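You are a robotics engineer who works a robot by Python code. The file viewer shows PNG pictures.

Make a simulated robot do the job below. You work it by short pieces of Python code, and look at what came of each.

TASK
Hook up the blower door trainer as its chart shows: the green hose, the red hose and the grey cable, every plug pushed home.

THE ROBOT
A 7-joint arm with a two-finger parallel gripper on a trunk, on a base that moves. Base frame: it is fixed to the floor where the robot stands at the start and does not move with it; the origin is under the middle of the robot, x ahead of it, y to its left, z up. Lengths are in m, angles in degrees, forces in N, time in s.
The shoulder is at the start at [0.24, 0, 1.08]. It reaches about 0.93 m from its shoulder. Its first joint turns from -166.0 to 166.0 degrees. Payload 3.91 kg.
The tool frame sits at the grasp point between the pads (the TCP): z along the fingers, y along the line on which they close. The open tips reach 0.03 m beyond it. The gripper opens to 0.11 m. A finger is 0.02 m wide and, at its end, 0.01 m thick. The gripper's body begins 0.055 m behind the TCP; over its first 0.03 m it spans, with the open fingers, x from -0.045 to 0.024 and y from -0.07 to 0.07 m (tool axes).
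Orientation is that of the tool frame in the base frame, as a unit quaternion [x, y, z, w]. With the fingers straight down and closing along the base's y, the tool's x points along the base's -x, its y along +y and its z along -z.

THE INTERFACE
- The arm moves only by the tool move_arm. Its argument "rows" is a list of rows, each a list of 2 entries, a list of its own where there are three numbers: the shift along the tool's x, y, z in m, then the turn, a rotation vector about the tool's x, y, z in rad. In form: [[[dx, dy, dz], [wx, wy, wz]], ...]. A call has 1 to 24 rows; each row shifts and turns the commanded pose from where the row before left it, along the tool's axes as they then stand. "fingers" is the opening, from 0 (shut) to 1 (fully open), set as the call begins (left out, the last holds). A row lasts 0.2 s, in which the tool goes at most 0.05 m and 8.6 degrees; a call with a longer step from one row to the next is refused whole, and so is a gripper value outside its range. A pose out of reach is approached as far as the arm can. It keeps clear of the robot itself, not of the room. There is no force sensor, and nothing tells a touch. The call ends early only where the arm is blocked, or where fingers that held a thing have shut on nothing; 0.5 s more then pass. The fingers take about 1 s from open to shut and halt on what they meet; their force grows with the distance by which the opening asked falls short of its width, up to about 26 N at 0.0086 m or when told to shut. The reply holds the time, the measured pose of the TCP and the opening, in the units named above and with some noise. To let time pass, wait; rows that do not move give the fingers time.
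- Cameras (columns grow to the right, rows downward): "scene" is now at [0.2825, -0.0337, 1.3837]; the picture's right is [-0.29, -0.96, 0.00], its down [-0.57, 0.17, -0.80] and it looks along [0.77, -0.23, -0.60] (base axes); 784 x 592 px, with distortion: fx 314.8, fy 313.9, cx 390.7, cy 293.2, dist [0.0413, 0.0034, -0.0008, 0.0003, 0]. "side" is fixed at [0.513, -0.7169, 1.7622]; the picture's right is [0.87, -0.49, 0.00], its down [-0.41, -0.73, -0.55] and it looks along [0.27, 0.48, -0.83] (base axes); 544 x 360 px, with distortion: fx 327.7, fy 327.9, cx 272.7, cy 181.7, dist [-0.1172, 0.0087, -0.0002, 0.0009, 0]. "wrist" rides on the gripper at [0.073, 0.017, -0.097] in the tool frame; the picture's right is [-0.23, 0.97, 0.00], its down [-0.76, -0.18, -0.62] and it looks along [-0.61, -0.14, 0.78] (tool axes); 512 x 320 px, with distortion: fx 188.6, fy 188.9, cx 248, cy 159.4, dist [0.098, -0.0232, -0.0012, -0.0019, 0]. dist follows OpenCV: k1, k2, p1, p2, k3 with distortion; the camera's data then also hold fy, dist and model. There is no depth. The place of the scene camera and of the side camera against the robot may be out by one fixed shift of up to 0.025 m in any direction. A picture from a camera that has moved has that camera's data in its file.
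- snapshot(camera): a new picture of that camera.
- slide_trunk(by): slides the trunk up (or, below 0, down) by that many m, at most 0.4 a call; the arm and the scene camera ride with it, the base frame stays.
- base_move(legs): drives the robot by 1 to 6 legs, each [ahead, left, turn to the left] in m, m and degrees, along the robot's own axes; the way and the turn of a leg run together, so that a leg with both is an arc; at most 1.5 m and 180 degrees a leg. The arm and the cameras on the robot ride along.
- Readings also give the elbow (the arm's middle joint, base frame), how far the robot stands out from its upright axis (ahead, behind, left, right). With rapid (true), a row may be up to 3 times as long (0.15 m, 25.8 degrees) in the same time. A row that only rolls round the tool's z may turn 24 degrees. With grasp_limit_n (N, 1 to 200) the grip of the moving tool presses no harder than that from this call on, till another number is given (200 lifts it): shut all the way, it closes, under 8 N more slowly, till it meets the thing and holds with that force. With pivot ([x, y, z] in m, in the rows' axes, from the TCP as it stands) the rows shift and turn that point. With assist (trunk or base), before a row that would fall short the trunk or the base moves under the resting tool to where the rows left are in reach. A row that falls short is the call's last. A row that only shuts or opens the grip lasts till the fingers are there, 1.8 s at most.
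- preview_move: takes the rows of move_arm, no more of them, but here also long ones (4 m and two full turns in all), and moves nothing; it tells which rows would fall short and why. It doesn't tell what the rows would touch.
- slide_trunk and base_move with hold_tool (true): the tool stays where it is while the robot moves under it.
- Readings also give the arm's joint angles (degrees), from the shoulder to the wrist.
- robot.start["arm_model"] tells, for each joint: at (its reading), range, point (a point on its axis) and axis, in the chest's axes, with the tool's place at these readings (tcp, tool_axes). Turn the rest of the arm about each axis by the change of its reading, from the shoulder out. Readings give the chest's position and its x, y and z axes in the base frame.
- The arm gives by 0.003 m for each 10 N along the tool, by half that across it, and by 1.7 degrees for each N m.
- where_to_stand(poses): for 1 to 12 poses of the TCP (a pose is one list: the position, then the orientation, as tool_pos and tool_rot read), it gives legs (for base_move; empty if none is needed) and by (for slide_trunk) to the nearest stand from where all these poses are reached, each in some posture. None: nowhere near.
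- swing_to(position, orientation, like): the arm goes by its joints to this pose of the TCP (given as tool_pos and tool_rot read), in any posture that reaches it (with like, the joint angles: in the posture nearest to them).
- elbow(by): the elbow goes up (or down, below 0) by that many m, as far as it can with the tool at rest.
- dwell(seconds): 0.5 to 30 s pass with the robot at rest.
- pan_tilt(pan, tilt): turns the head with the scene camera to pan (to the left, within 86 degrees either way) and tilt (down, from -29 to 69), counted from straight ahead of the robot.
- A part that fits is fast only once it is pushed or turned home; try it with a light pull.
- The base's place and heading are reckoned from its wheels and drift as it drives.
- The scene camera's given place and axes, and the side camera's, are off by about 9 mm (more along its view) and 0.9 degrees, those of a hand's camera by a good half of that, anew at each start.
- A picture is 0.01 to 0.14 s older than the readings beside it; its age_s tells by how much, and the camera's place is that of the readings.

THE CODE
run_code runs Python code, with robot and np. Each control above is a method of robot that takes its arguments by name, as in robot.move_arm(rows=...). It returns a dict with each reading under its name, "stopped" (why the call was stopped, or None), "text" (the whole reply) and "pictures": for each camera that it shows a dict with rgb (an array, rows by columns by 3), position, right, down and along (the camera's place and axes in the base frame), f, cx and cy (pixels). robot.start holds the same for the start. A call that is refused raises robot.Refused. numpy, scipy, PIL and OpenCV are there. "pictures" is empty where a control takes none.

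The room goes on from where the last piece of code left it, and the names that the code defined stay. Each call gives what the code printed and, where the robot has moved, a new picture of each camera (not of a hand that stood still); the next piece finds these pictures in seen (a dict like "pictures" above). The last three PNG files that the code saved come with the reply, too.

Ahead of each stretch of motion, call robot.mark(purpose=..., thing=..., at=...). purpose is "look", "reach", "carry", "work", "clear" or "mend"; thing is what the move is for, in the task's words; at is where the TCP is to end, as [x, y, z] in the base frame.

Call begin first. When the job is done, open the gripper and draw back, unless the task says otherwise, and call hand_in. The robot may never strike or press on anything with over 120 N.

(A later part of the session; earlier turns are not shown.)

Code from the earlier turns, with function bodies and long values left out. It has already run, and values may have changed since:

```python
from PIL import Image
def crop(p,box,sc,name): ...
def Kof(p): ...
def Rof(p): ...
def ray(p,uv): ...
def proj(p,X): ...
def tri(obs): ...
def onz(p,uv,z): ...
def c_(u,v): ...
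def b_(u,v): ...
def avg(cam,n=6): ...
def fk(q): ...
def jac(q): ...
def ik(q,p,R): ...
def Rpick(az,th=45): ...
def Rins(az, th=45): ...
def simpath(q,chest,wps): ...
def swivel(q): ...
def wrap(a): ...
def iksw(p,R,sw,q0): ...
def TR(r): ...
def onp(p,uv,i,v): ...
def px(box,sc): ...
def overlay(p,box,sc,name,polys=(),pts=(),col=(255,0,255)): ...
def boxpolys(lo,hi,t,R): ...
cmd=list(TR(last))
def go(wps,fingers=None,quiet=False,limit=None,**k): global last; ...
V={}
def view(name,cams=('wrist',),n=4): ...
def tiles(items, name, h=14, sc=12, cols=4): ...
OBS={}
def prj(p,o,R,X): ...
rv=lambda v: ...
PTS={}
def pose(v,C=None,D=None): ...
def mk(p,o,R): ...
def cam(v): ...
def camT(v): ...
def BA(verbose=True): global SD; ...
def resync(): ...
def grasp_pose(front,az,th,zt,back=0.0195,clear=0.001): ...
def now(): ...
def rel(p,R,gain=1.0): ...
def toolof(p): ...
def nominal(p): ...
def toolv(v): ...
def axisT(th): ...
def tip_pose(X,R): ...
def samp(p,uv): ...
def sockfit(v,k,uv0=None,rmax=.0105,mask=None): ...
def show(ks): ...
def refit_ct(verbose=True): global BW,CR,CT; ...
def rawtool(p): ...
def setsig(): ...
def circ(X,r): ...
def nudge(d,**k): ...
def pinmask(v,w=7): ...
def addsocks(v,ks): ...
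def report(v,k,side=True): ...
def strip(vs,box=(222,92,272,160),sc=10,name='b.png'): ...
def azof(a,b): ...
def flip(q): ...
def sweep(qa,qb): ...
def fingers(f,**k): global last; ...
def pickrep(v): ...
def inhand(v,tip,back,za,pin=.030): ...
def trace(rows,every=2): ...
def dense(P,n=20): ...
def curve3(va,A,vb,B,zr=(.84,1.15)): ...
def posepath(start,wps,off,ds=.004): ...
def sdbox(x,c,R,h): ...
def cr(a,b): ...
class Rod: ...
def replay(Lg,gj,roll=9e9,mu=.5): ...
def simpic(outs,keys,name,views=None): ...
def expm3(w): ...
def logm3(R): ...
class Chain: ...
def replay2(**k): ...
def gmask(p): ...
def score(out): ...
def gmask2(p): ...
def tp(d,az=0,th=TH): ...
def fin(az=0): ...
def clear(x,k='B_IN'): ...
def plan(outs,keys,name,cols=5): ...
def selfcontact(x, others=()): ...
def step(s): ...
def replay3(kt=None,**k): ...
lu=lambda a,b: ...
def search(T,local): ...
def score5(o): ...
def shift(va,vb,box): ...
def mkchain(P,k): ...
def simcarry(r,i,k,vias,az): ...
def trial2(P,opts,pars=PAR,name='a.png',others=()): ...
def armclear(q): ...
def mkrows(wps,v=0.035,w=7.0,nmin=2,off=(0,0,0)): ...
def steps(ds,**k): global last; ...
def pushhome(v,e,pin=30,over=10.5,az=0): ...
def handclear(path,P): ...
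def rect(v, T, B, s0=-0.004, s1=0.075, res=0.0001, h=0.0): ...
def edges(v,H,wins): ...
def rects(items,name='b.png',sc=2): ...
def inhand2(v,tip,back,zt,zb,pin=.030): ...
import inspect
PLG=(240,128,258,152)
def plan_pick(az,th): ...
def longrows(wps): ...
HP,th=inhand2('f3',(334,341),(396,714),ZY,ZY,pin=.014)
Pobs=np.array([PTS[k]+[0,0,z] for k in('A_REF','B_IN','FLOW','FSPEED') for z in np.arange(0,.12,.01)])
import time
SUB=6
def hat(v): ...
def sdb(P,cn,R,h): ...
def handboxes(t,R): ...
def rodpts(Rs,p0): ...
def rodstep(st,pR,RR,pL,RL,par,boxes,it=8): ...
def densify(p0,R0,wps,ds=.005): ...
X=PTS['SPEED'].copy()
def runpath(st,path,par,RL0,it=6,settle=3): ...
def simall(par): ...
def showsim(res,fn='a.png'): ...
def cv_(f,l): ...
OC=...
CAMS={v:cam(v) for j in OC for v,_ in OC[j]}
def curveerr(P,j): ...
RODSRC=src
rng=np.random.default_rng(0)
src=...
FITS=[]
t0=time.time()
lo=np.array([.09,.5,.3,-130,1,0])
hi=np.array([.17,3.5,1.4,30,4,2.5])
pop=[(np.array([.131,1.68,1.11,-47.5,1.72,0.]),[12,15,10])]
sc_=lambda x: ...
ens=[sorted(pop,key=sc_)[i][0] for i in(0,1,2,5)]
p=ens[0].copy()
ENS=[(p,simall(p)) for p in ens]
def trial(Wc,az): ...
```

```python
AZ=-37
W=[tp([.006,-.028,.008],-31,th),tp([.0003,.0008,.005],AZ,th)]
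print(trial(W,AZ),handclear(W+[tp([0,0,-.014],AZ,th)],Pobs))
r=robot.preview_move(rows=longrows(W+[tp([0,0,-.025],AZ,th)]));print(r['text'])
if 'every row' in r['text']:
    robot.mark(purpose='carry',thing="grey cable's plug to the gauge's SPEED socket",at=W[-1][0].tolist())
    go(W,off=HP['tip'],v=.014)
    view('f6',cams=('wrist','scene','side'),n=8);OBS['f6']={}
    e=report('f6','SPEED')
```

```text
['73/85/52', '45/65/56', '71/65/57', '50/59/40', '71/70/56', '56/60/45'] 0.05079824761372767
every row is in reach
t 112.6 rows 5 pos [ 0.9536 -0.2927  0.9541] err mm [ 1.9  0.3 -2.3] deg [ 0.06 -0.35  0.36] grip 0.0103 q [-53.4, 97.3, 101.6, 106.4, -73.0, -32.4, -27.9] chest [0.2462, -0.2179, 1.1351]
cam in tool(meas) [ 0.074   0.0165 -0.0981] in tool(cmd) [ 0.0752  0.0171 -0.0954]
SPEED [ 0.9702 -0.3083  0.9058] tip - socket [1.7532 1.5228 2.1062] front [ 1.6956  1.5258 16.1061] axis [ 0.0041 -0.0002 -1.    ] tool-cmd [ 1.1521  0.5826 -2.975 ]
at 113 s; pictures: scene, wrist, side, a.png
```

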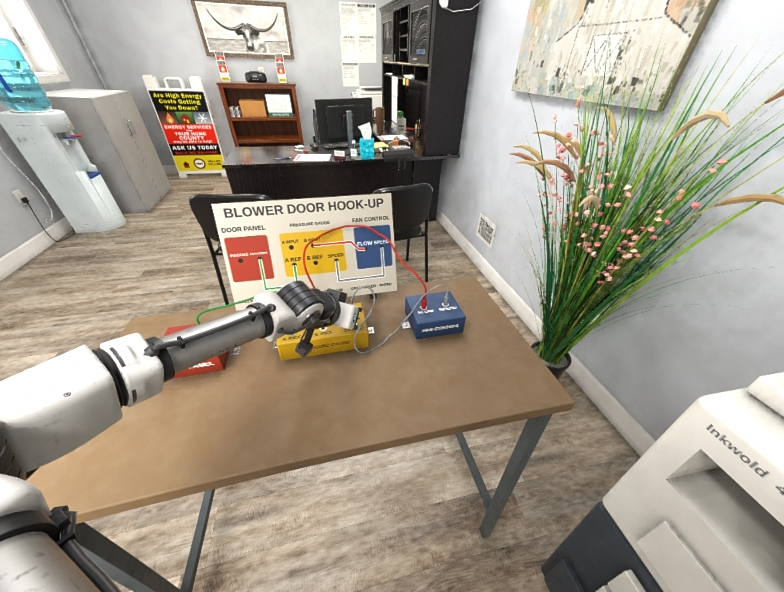

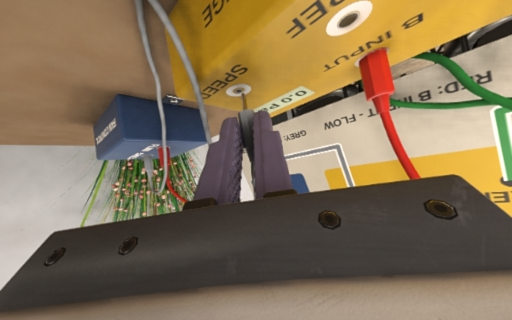

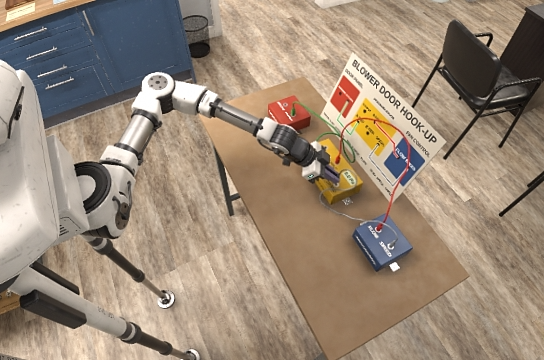

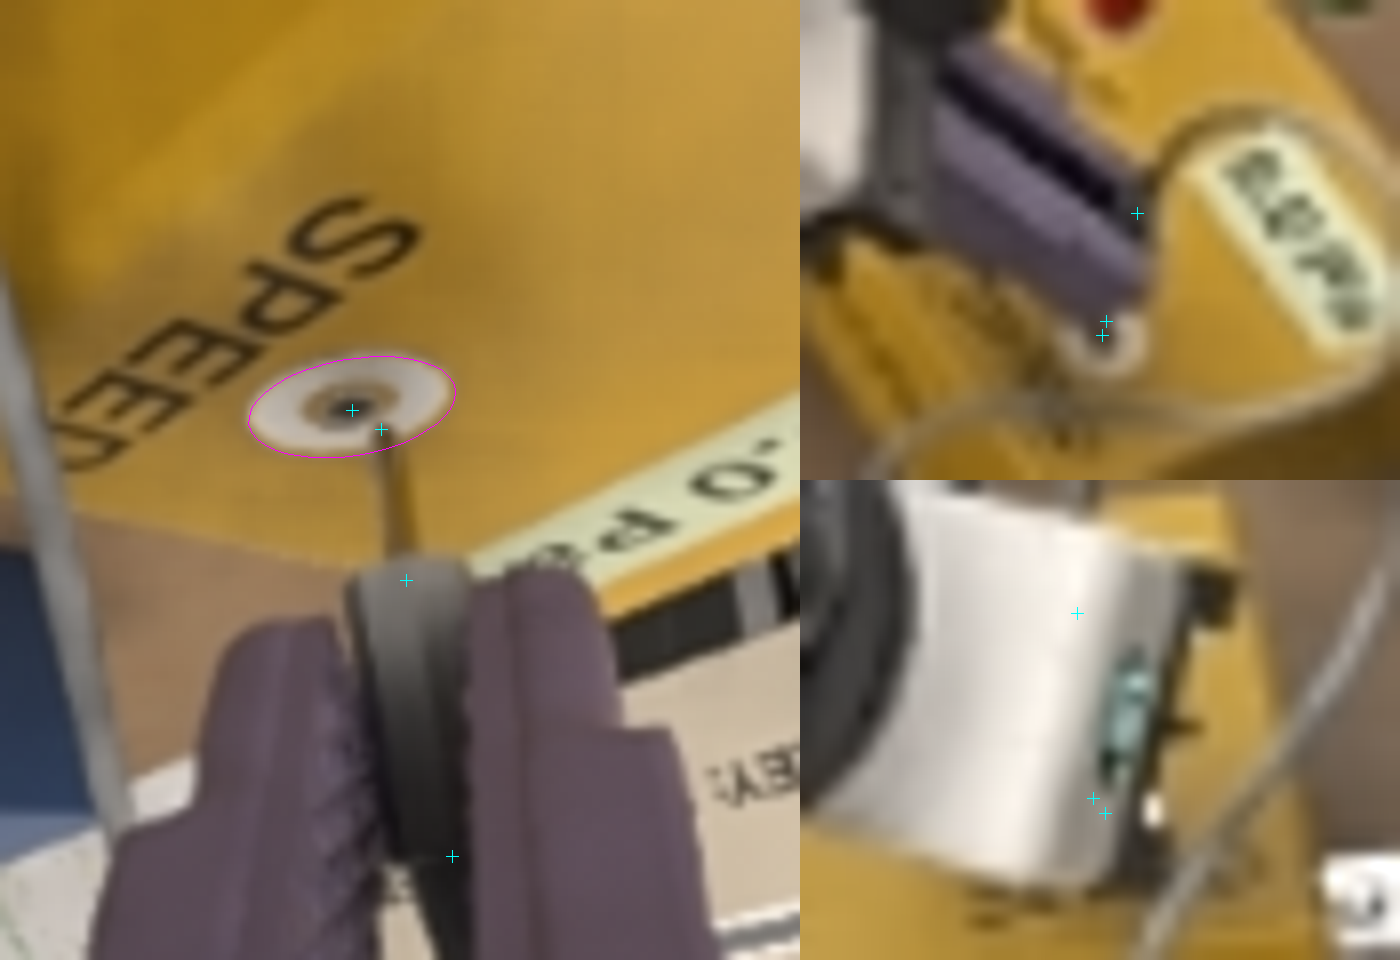

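```python
addsocks('f6',['SPEED']);addsocks('f5',['SPEED']);addsocks('f4',['B_REF'])
BA(False)
e=report('f6','SPEED');print(shift('f4','f6',(236,106,254,118)))
```

```text
SPEED [ 0.9702 -0.3082  0.9058] tip - socket [2.0376 1.5324 2.4018] front [ 1.9769  1.5373 16.4017] axis [ 0.0043 -0.0003 -1.    ] tool-cmd [ 1.3629  0.619  -2.6821]
(array([-0.54, -0.17]), 0.774)
at 113 s; pictures: a.png
```

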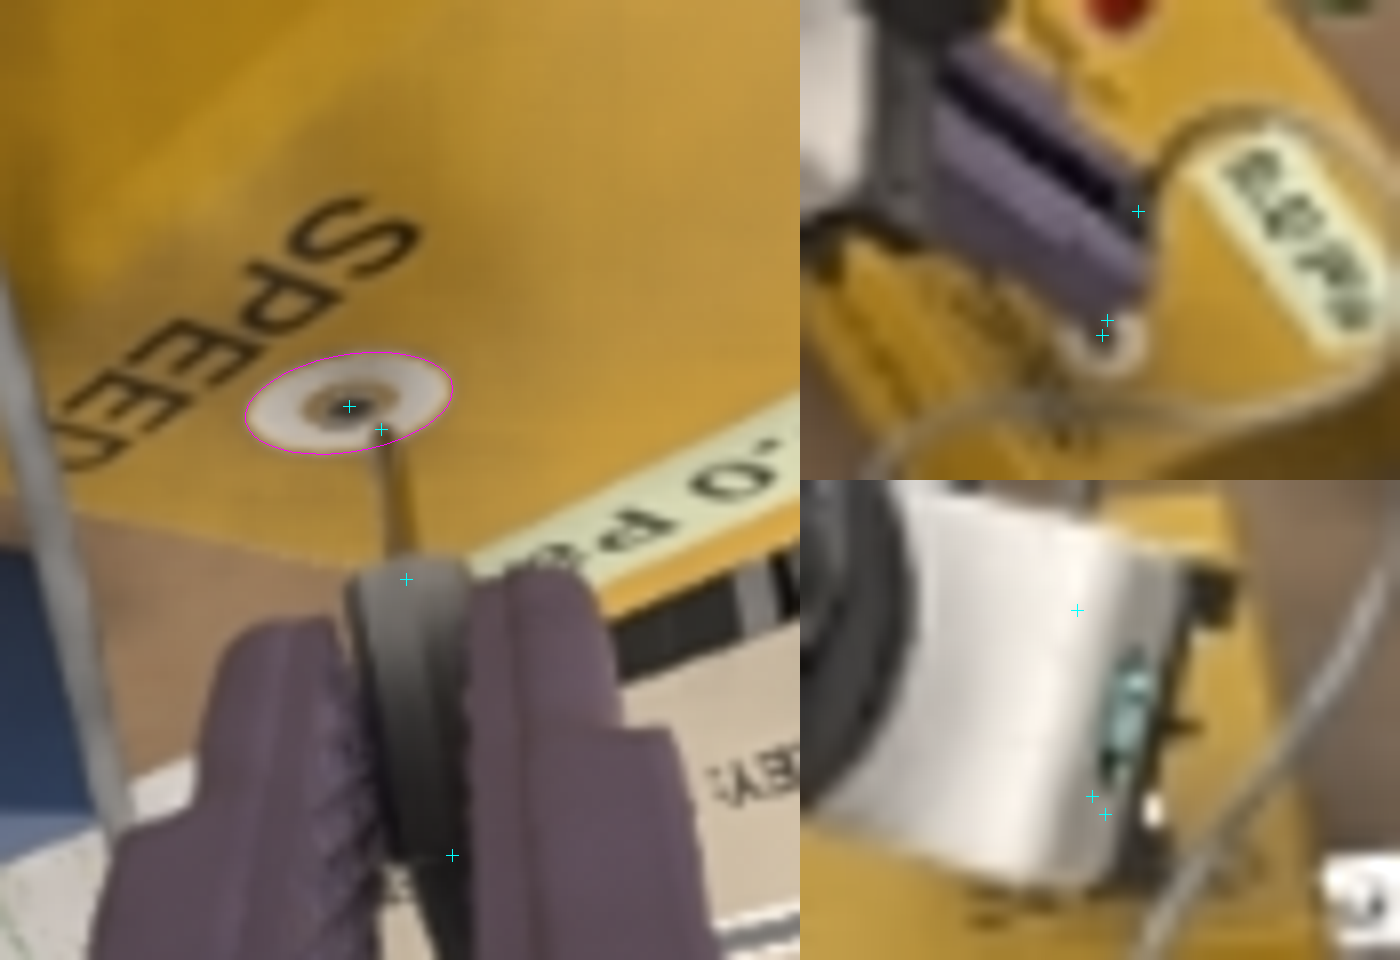

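```python
robot.mark(purpose='work',thing="grey cable's plug into the gauge's SPEED socket",at=(cmd[0]+[-.002,-.0016,-.019]).tolist())
steps([[-2.1,-1.6,-.8]])
view('f7',n=6);addsocks('f7',['SPEED']);BA(False);e=report('f7','SPEED')
```

```text
t 113.0 pos [ 0.9504 -0.2932  0.9532] err mm [ 0.8  1.4 -2.4] deg [-0.01 -0.21  0.3 ] grip 0.0103
cam in tool(meas) [ 0.0719  0.0168 -0.0972] in tool(cmd) [ 0.0742  0.0178 -0.0956]
SPEED [ 0.9701 -0.3083  0.9058] tip - socket [-0.4279  0.6625  1.4298] front [-0.4642  0.6745 15.4298] axis [ 0.0026 -0.0009 -1.    ] tool-cmd [ 1.0573  1.3692 -2.7888]
at 113 s; pictures: scene, wrist, side, a.png
```

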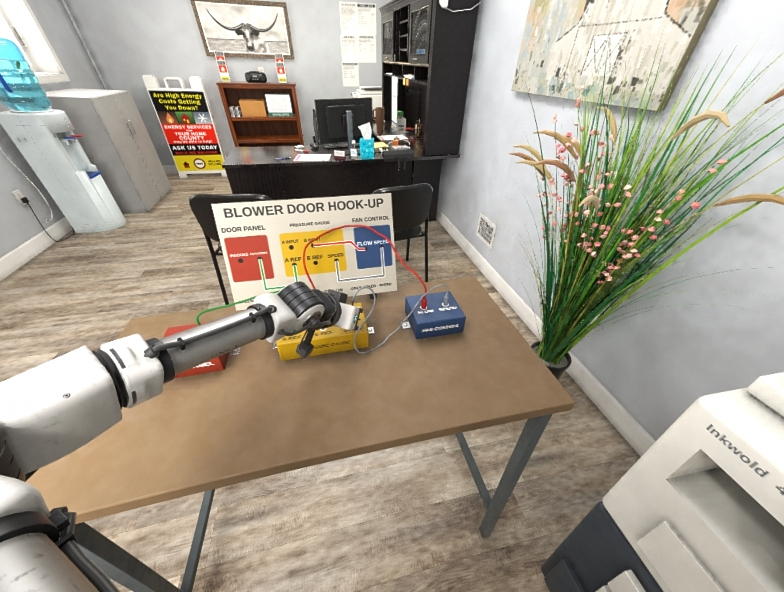

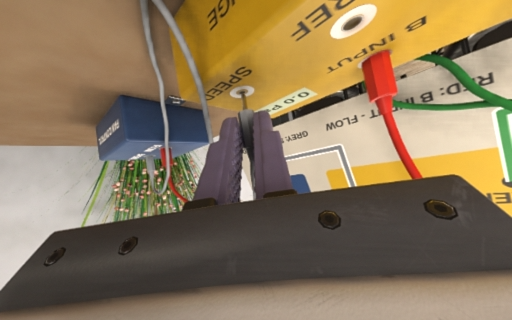

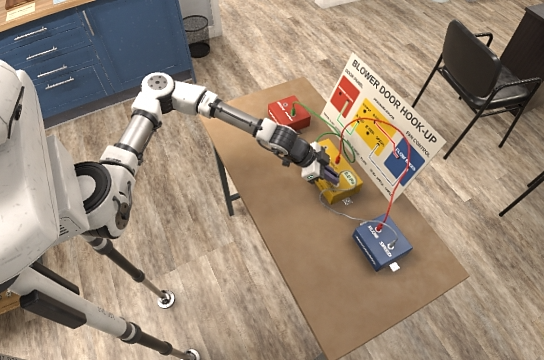

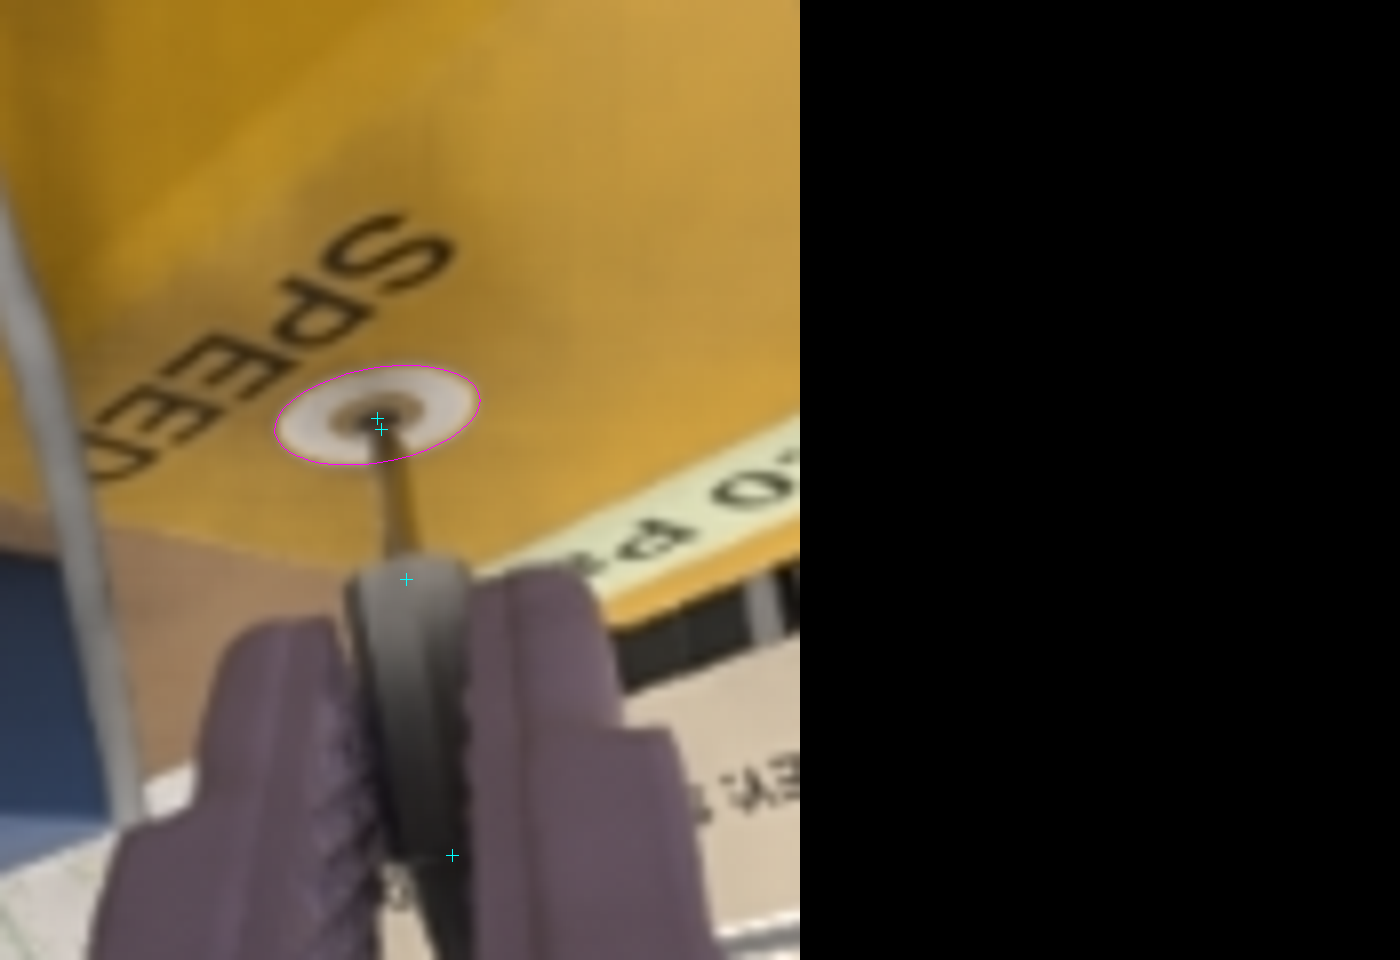

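```python
steps([[.15,-.45,-1.2],[0,0,-2],[0,0,-2.5],[0,0,-3]])
view('f8');OBS['f8']={};e=report('f8','SPEED');print(shift('f7','f8',PLG))
```

```text
t 114.3 pos [ 0.9506 -0.2954  0.9474] err mm [ 0.9 -0.3  0.5] deg [-0.02 -0.53  0.07] grip 0.0103
cam in tool(meas) [ 0.073   0.0181 -0.0984] in tool(cmd) [ 0.0727  0.0181 -0.0976]
SPEED [ 0.9701 -0.3083  0.9058] tip - socket [-0.3748 -0.8162 -4.0465] front [-0.4891 -0.8051  9.953 ] axis [ 0.0082 -0.0008 -1.    ] tool-cmd [0.7661 0.4159 0.3293]
(array([ 0.01, -0.16]), 0.961)
at 114 s; pictures: scene, wrist, side, a.png
```

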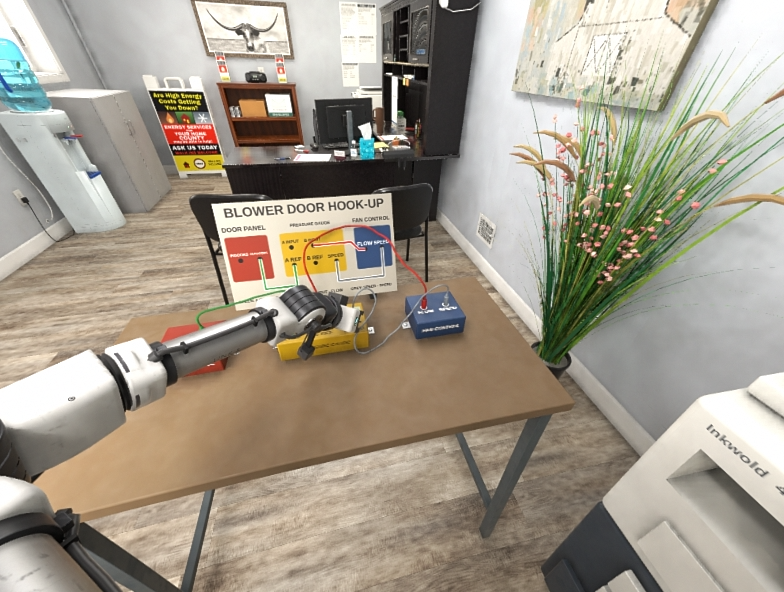

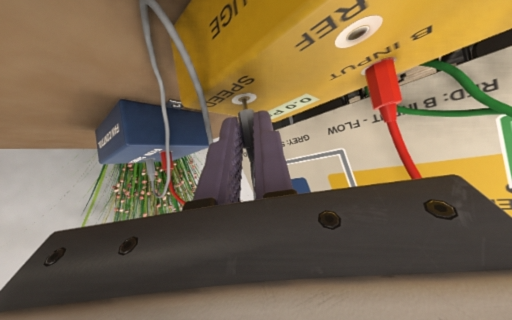

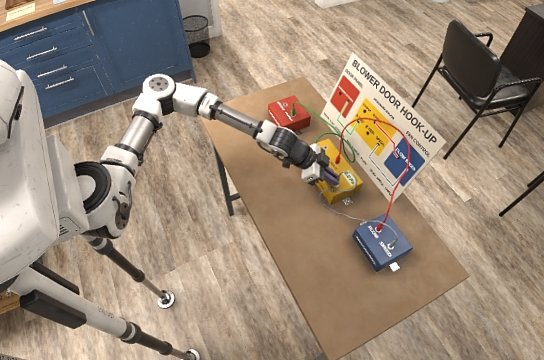

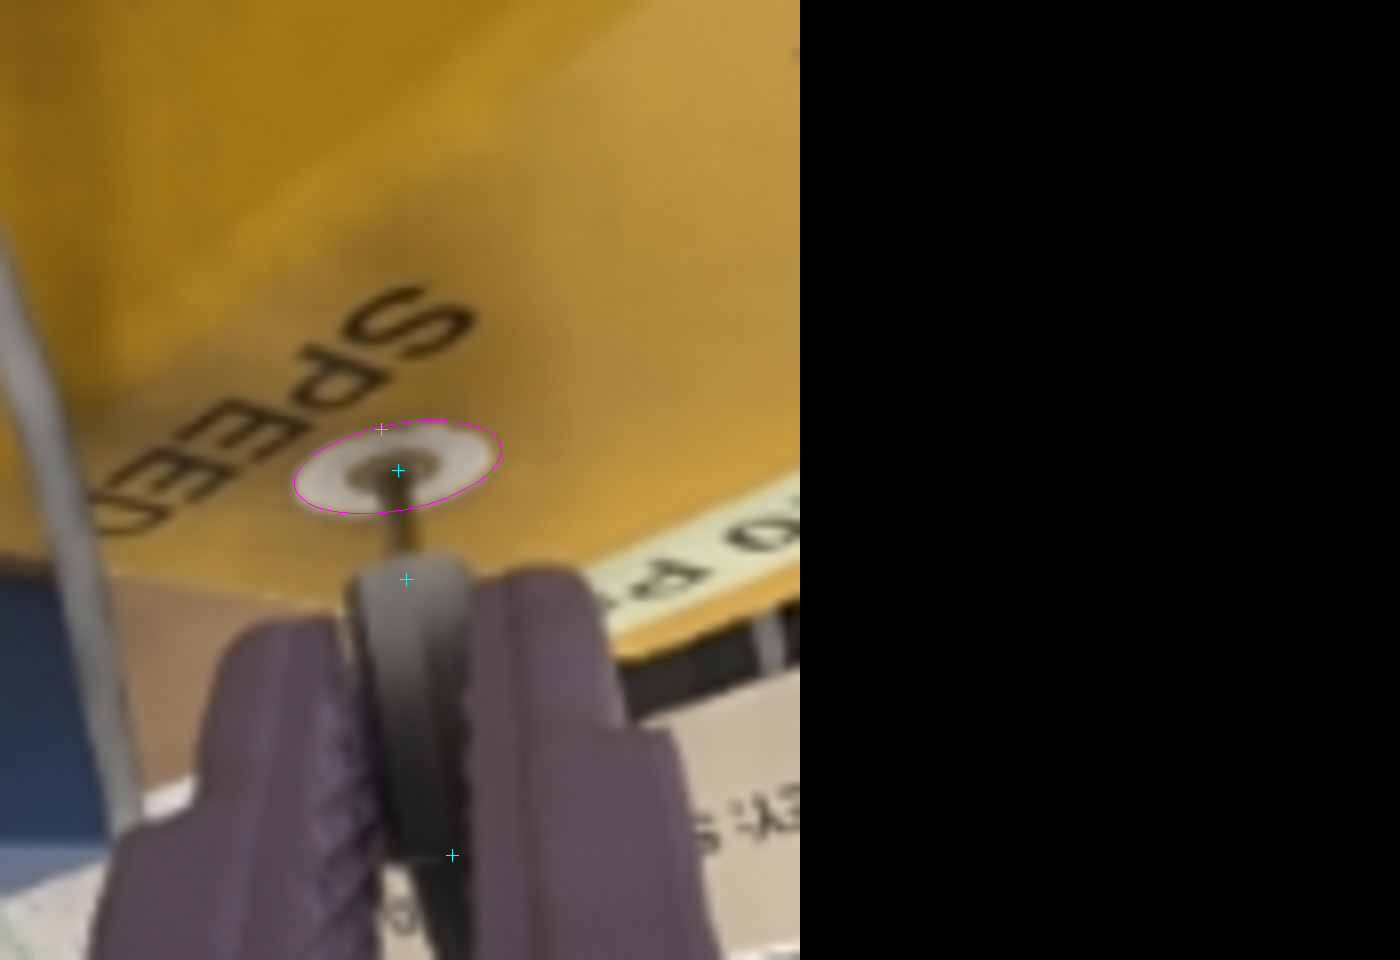

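```python
pushhome('f8',e,pin=14,over=7.5,az=AZ)
view('f9');OBS['f9']={};e=report('f9','SPEED');print(shift('f8','f9',PLG))
```

```text
t 115.6 pos [ 0.9511 -0.2949  0.9377] err mm [-0.1  1.3  7.9] deg [-0.38 -0.95 -0.03] grip 0.0103
cam in tool(meas) [ 0.0735  0.0173 -0.098 ] in tool(cmd) [ 0.0699  0.0183 -0.1028]
SPEED [ 0.9701 -0.3083  0.9058] tip - socket [  0.207   -0.8877 -13.9699] front [ 0.002  -0.7892  0.0283] axis [ 0.0146 -0.007  -0.9999] tool-cmd [-0.4268  1.7786  7.3136]
(array([-0.01, -0.04]), 0.997)
at 116 s; pictures: scene, wrist, side, a.png
```

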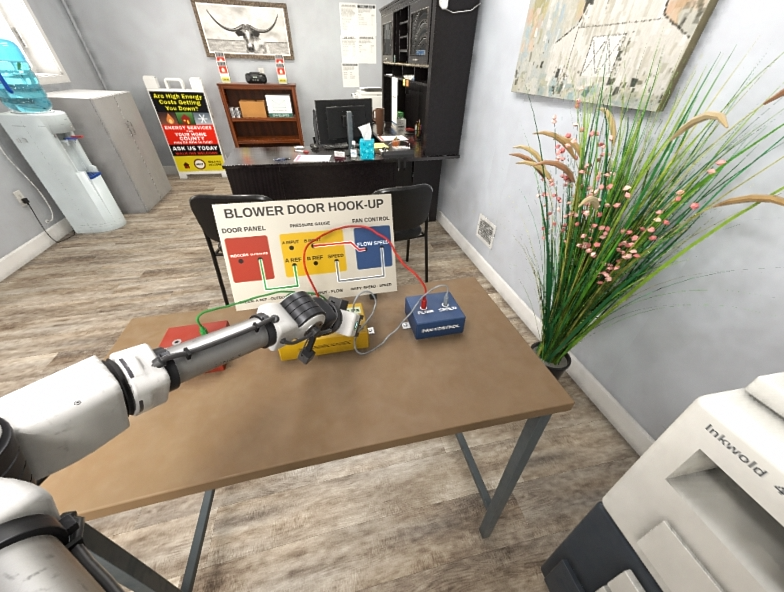

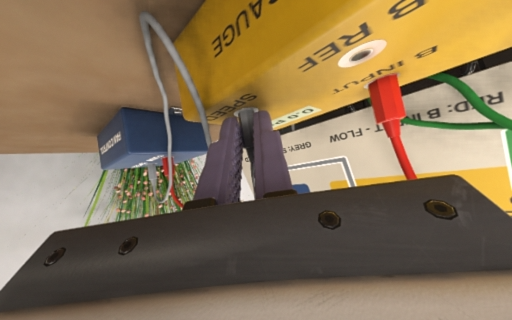

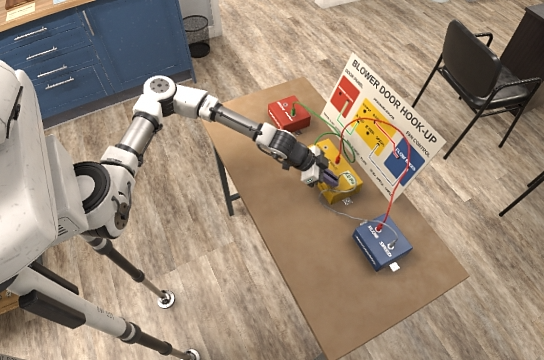

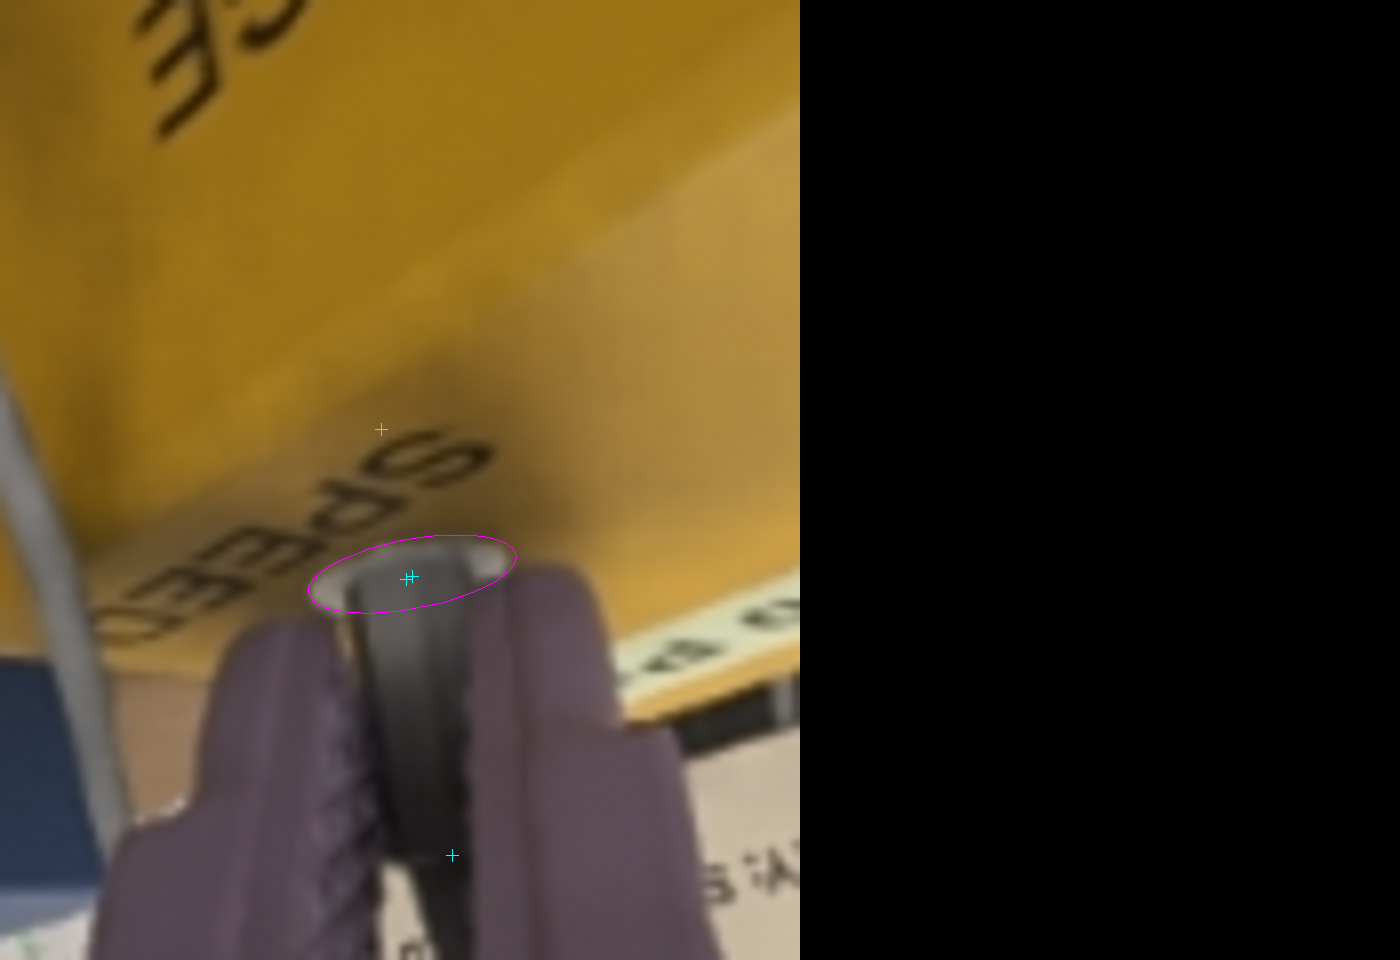

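```python
LAB=(220,90,260,106);h=np.array([np.cos(np.radians(AZ)),np.sin(np.radians(AZ))])
steps([[*(h*.3),-1.5]])
view('f10');OBS['f10']={};e=report('f10','SPEED')
s=shift('f9','f10',LAB);print(s,shift('f9','f10',PLG))
if s is not None and abs(s[0][1])<.45:
    steps([[*(h*-1.8),6],[*(h*-1.2),3.6],[*(h*-.5),1.9]])
    view('f11',cams=('wrist','scene','side'));OBS['f11']={};e=report('f11','SPEED')
    print(shift('f10','f11',LAB),shift('f10','f11',PLG))
```

```text
t 116.0 pos [ 0.9511 -0.2949  0.9377] err mm [-0.4  1.5  9.4] deg [-0.38 -0.95 -0.03] grip 0.0103
cam in tool(meas) [ 0.0736  0.0174 -0.0979] in tool(cmd) [ 0.0691  0.0184 -0.1039]
SPEED [ 0.9701 -0.3083  0.9058] tip - socket [  0.2439  -0.8894 -13.9519] front [ 0.0334 -0.7871  0.0461] axis [ 0.015  -0.0073 -0.9999] tool-cmd [-0.642   1.9762  8.82  ]
(array([-0.07,  0.03]), 0.999) (array([-0.  ,  0.02]), 0.999)
t 116.9 pos [ 0.9511 -0.295   0.9379] err mm [ 2.4 -0.7 -1.9] deg [ 0.03 -0.39  0.08] grip 0.0103
cam in tool(meas) [ 0.0738  0.0173 -0.098 ] in tool(cmd) [ 0.074   0.018  -0.0947]
SPEED [ 0.9701 -0.3083  0.9058] tip - socket [ -0.1945  -0.5695 -13.9426] front [-0.288  -0.5701  0.0571] axis [ 0.0067  0.     -1.    ] tool-cmd [ 2.0627 -0.185  -2.4022]
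(array([-0.02, -0.41]), 0.989) (array([0.01, 0.03]), 0.999)
at 117 s; pictures: scene, wrist, side, a.png
```

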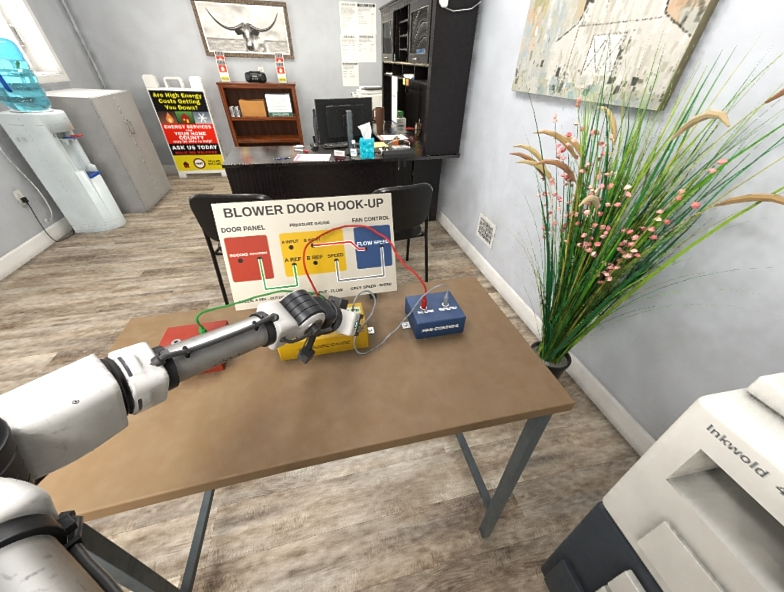

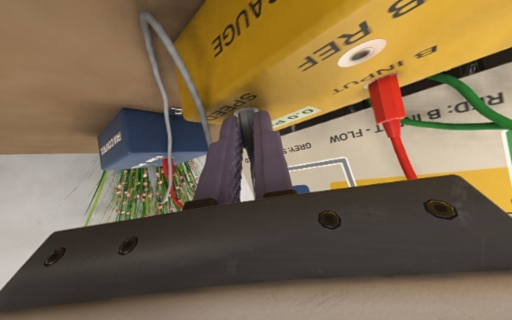

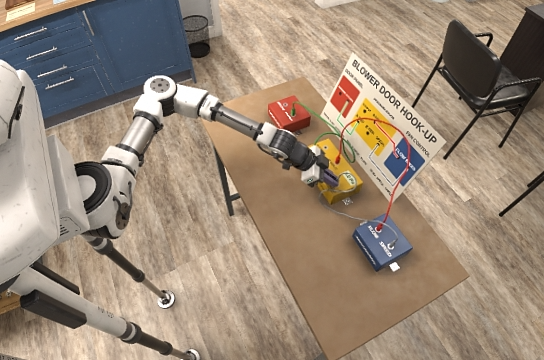

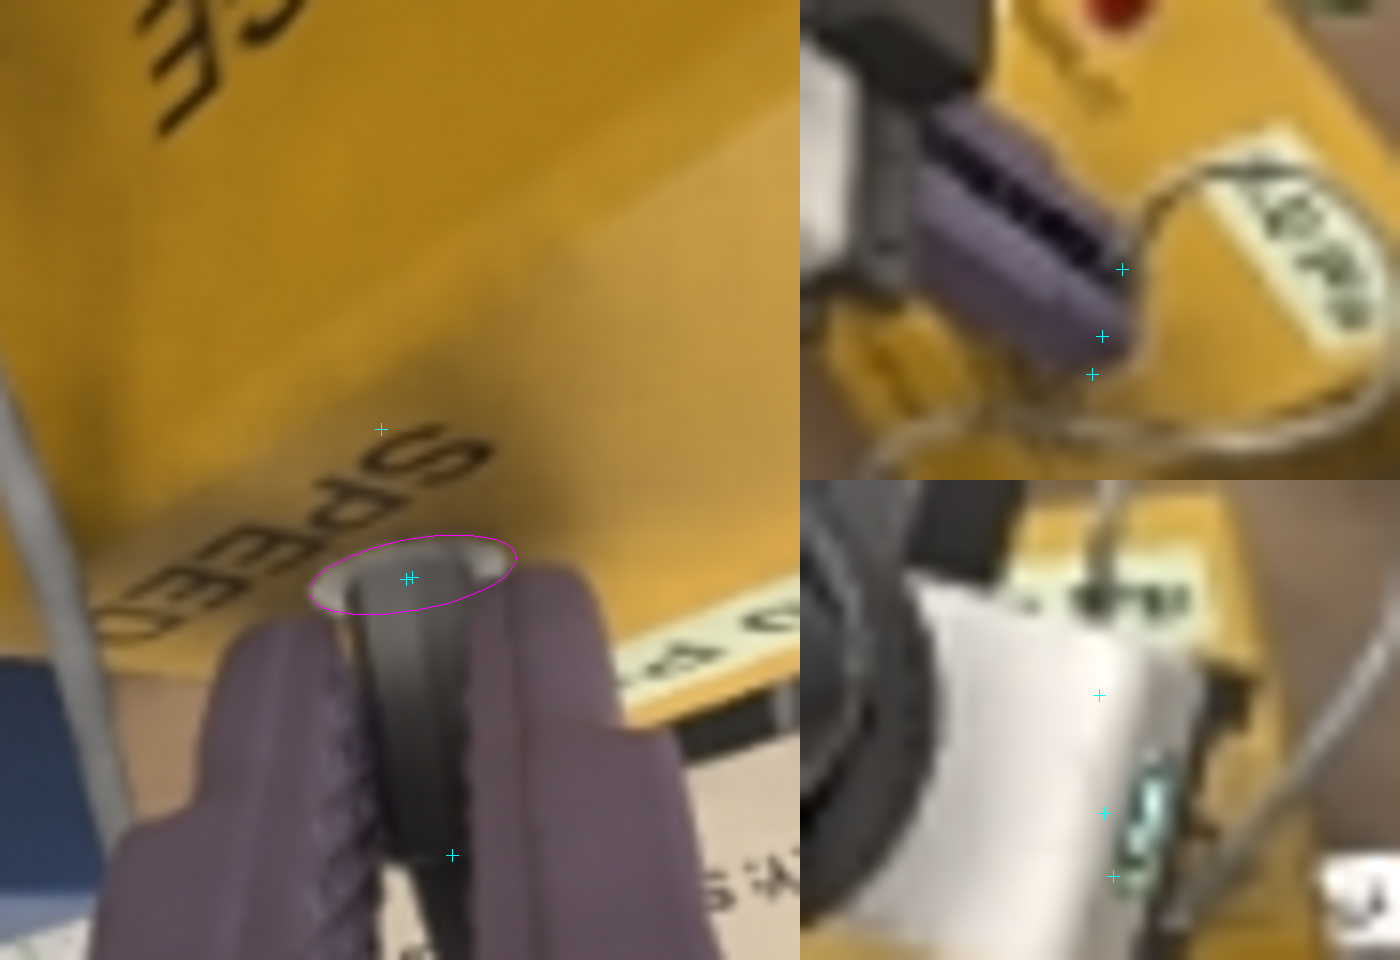

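```python
W=[(cmd[0]+[*(-h*.045),.04],cmd[1]),(np.array([.81,-.255,1.02]),Rins(-10,th))]
r=robot.preview_move(rows=longrows(W));print(r['text'],handclear(densify(cmd[0],cmd[1],W),Pobs))
if 'every row' in r['text']:
    robot.mark(purpose='clear',thing="grey cable's plug in the gauge's SPEED socket",at=W[-1][0].tolist())
    fingers(.26)
    view('f12',n=6)
    go(W,v=.03)
    view('z',cams=('wrist','scene','side'),n=12);OBS['z']={}
    out=Image.new('RGB',(1500,1200))
    for i,k in enumerate(('OUTDOOR','A_REF','B_IN','SPEED','FLOW','FSPEED')):
        for j,v in enumerate(('z','z_scene','z_side')):
            u=proj(cam(v),PTS[k])[0].round().astype(int)
            bx=(u[0]-12,u[1]-12,u[0]+13,u[1]+28) if j==0 else (u[0]-12,u[1]-28,u[0]+13,u[1]+12)
            a=overlay(cam(v),bx,10,None,pts=[PTS[k],PTS[k]+[0,0,.026]])
            out.paste(a.rotate(180) if j==0 else a,(250*i,400*j))
    out.save('a.png');overlay(cam('z_side'),(255,85,430,280),6,'b.png')
    Image.fromarray(V['z']['rgb'].astype(np.uint8)).rotate(180).resize((1536,960),Image.BICUBIC).save('c.png')
```

```text
every row is in reach 0.051177616735072345
t 117.7 grip 0.0283 None
cam in tool(meas) [ 0.0733  0.0178 -0.0993] in tool(cmd) [ 0.0744  0.0157 -0.0988]
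t 119.4 rows 6 pos [ 0.8086 -0.2575  1.0185] err mm [-1.4 -2.5 -1.5] deg [ 0.06 -0.25  0.03] grip 0.0283 q [-67.6, 102.1, 89.9, 139.6, -51.6, -62.8, -76.4] chest [0.2454, -0.2193, 1.1357]
cam in tool(meas) [ 0.0721  0.0188 -0.0981] in tool(cmd) [ 0.0742  0.016  -0.0975]
at 119 s; pictures: scene, wrist, side, a.png, b.png, c.png
```

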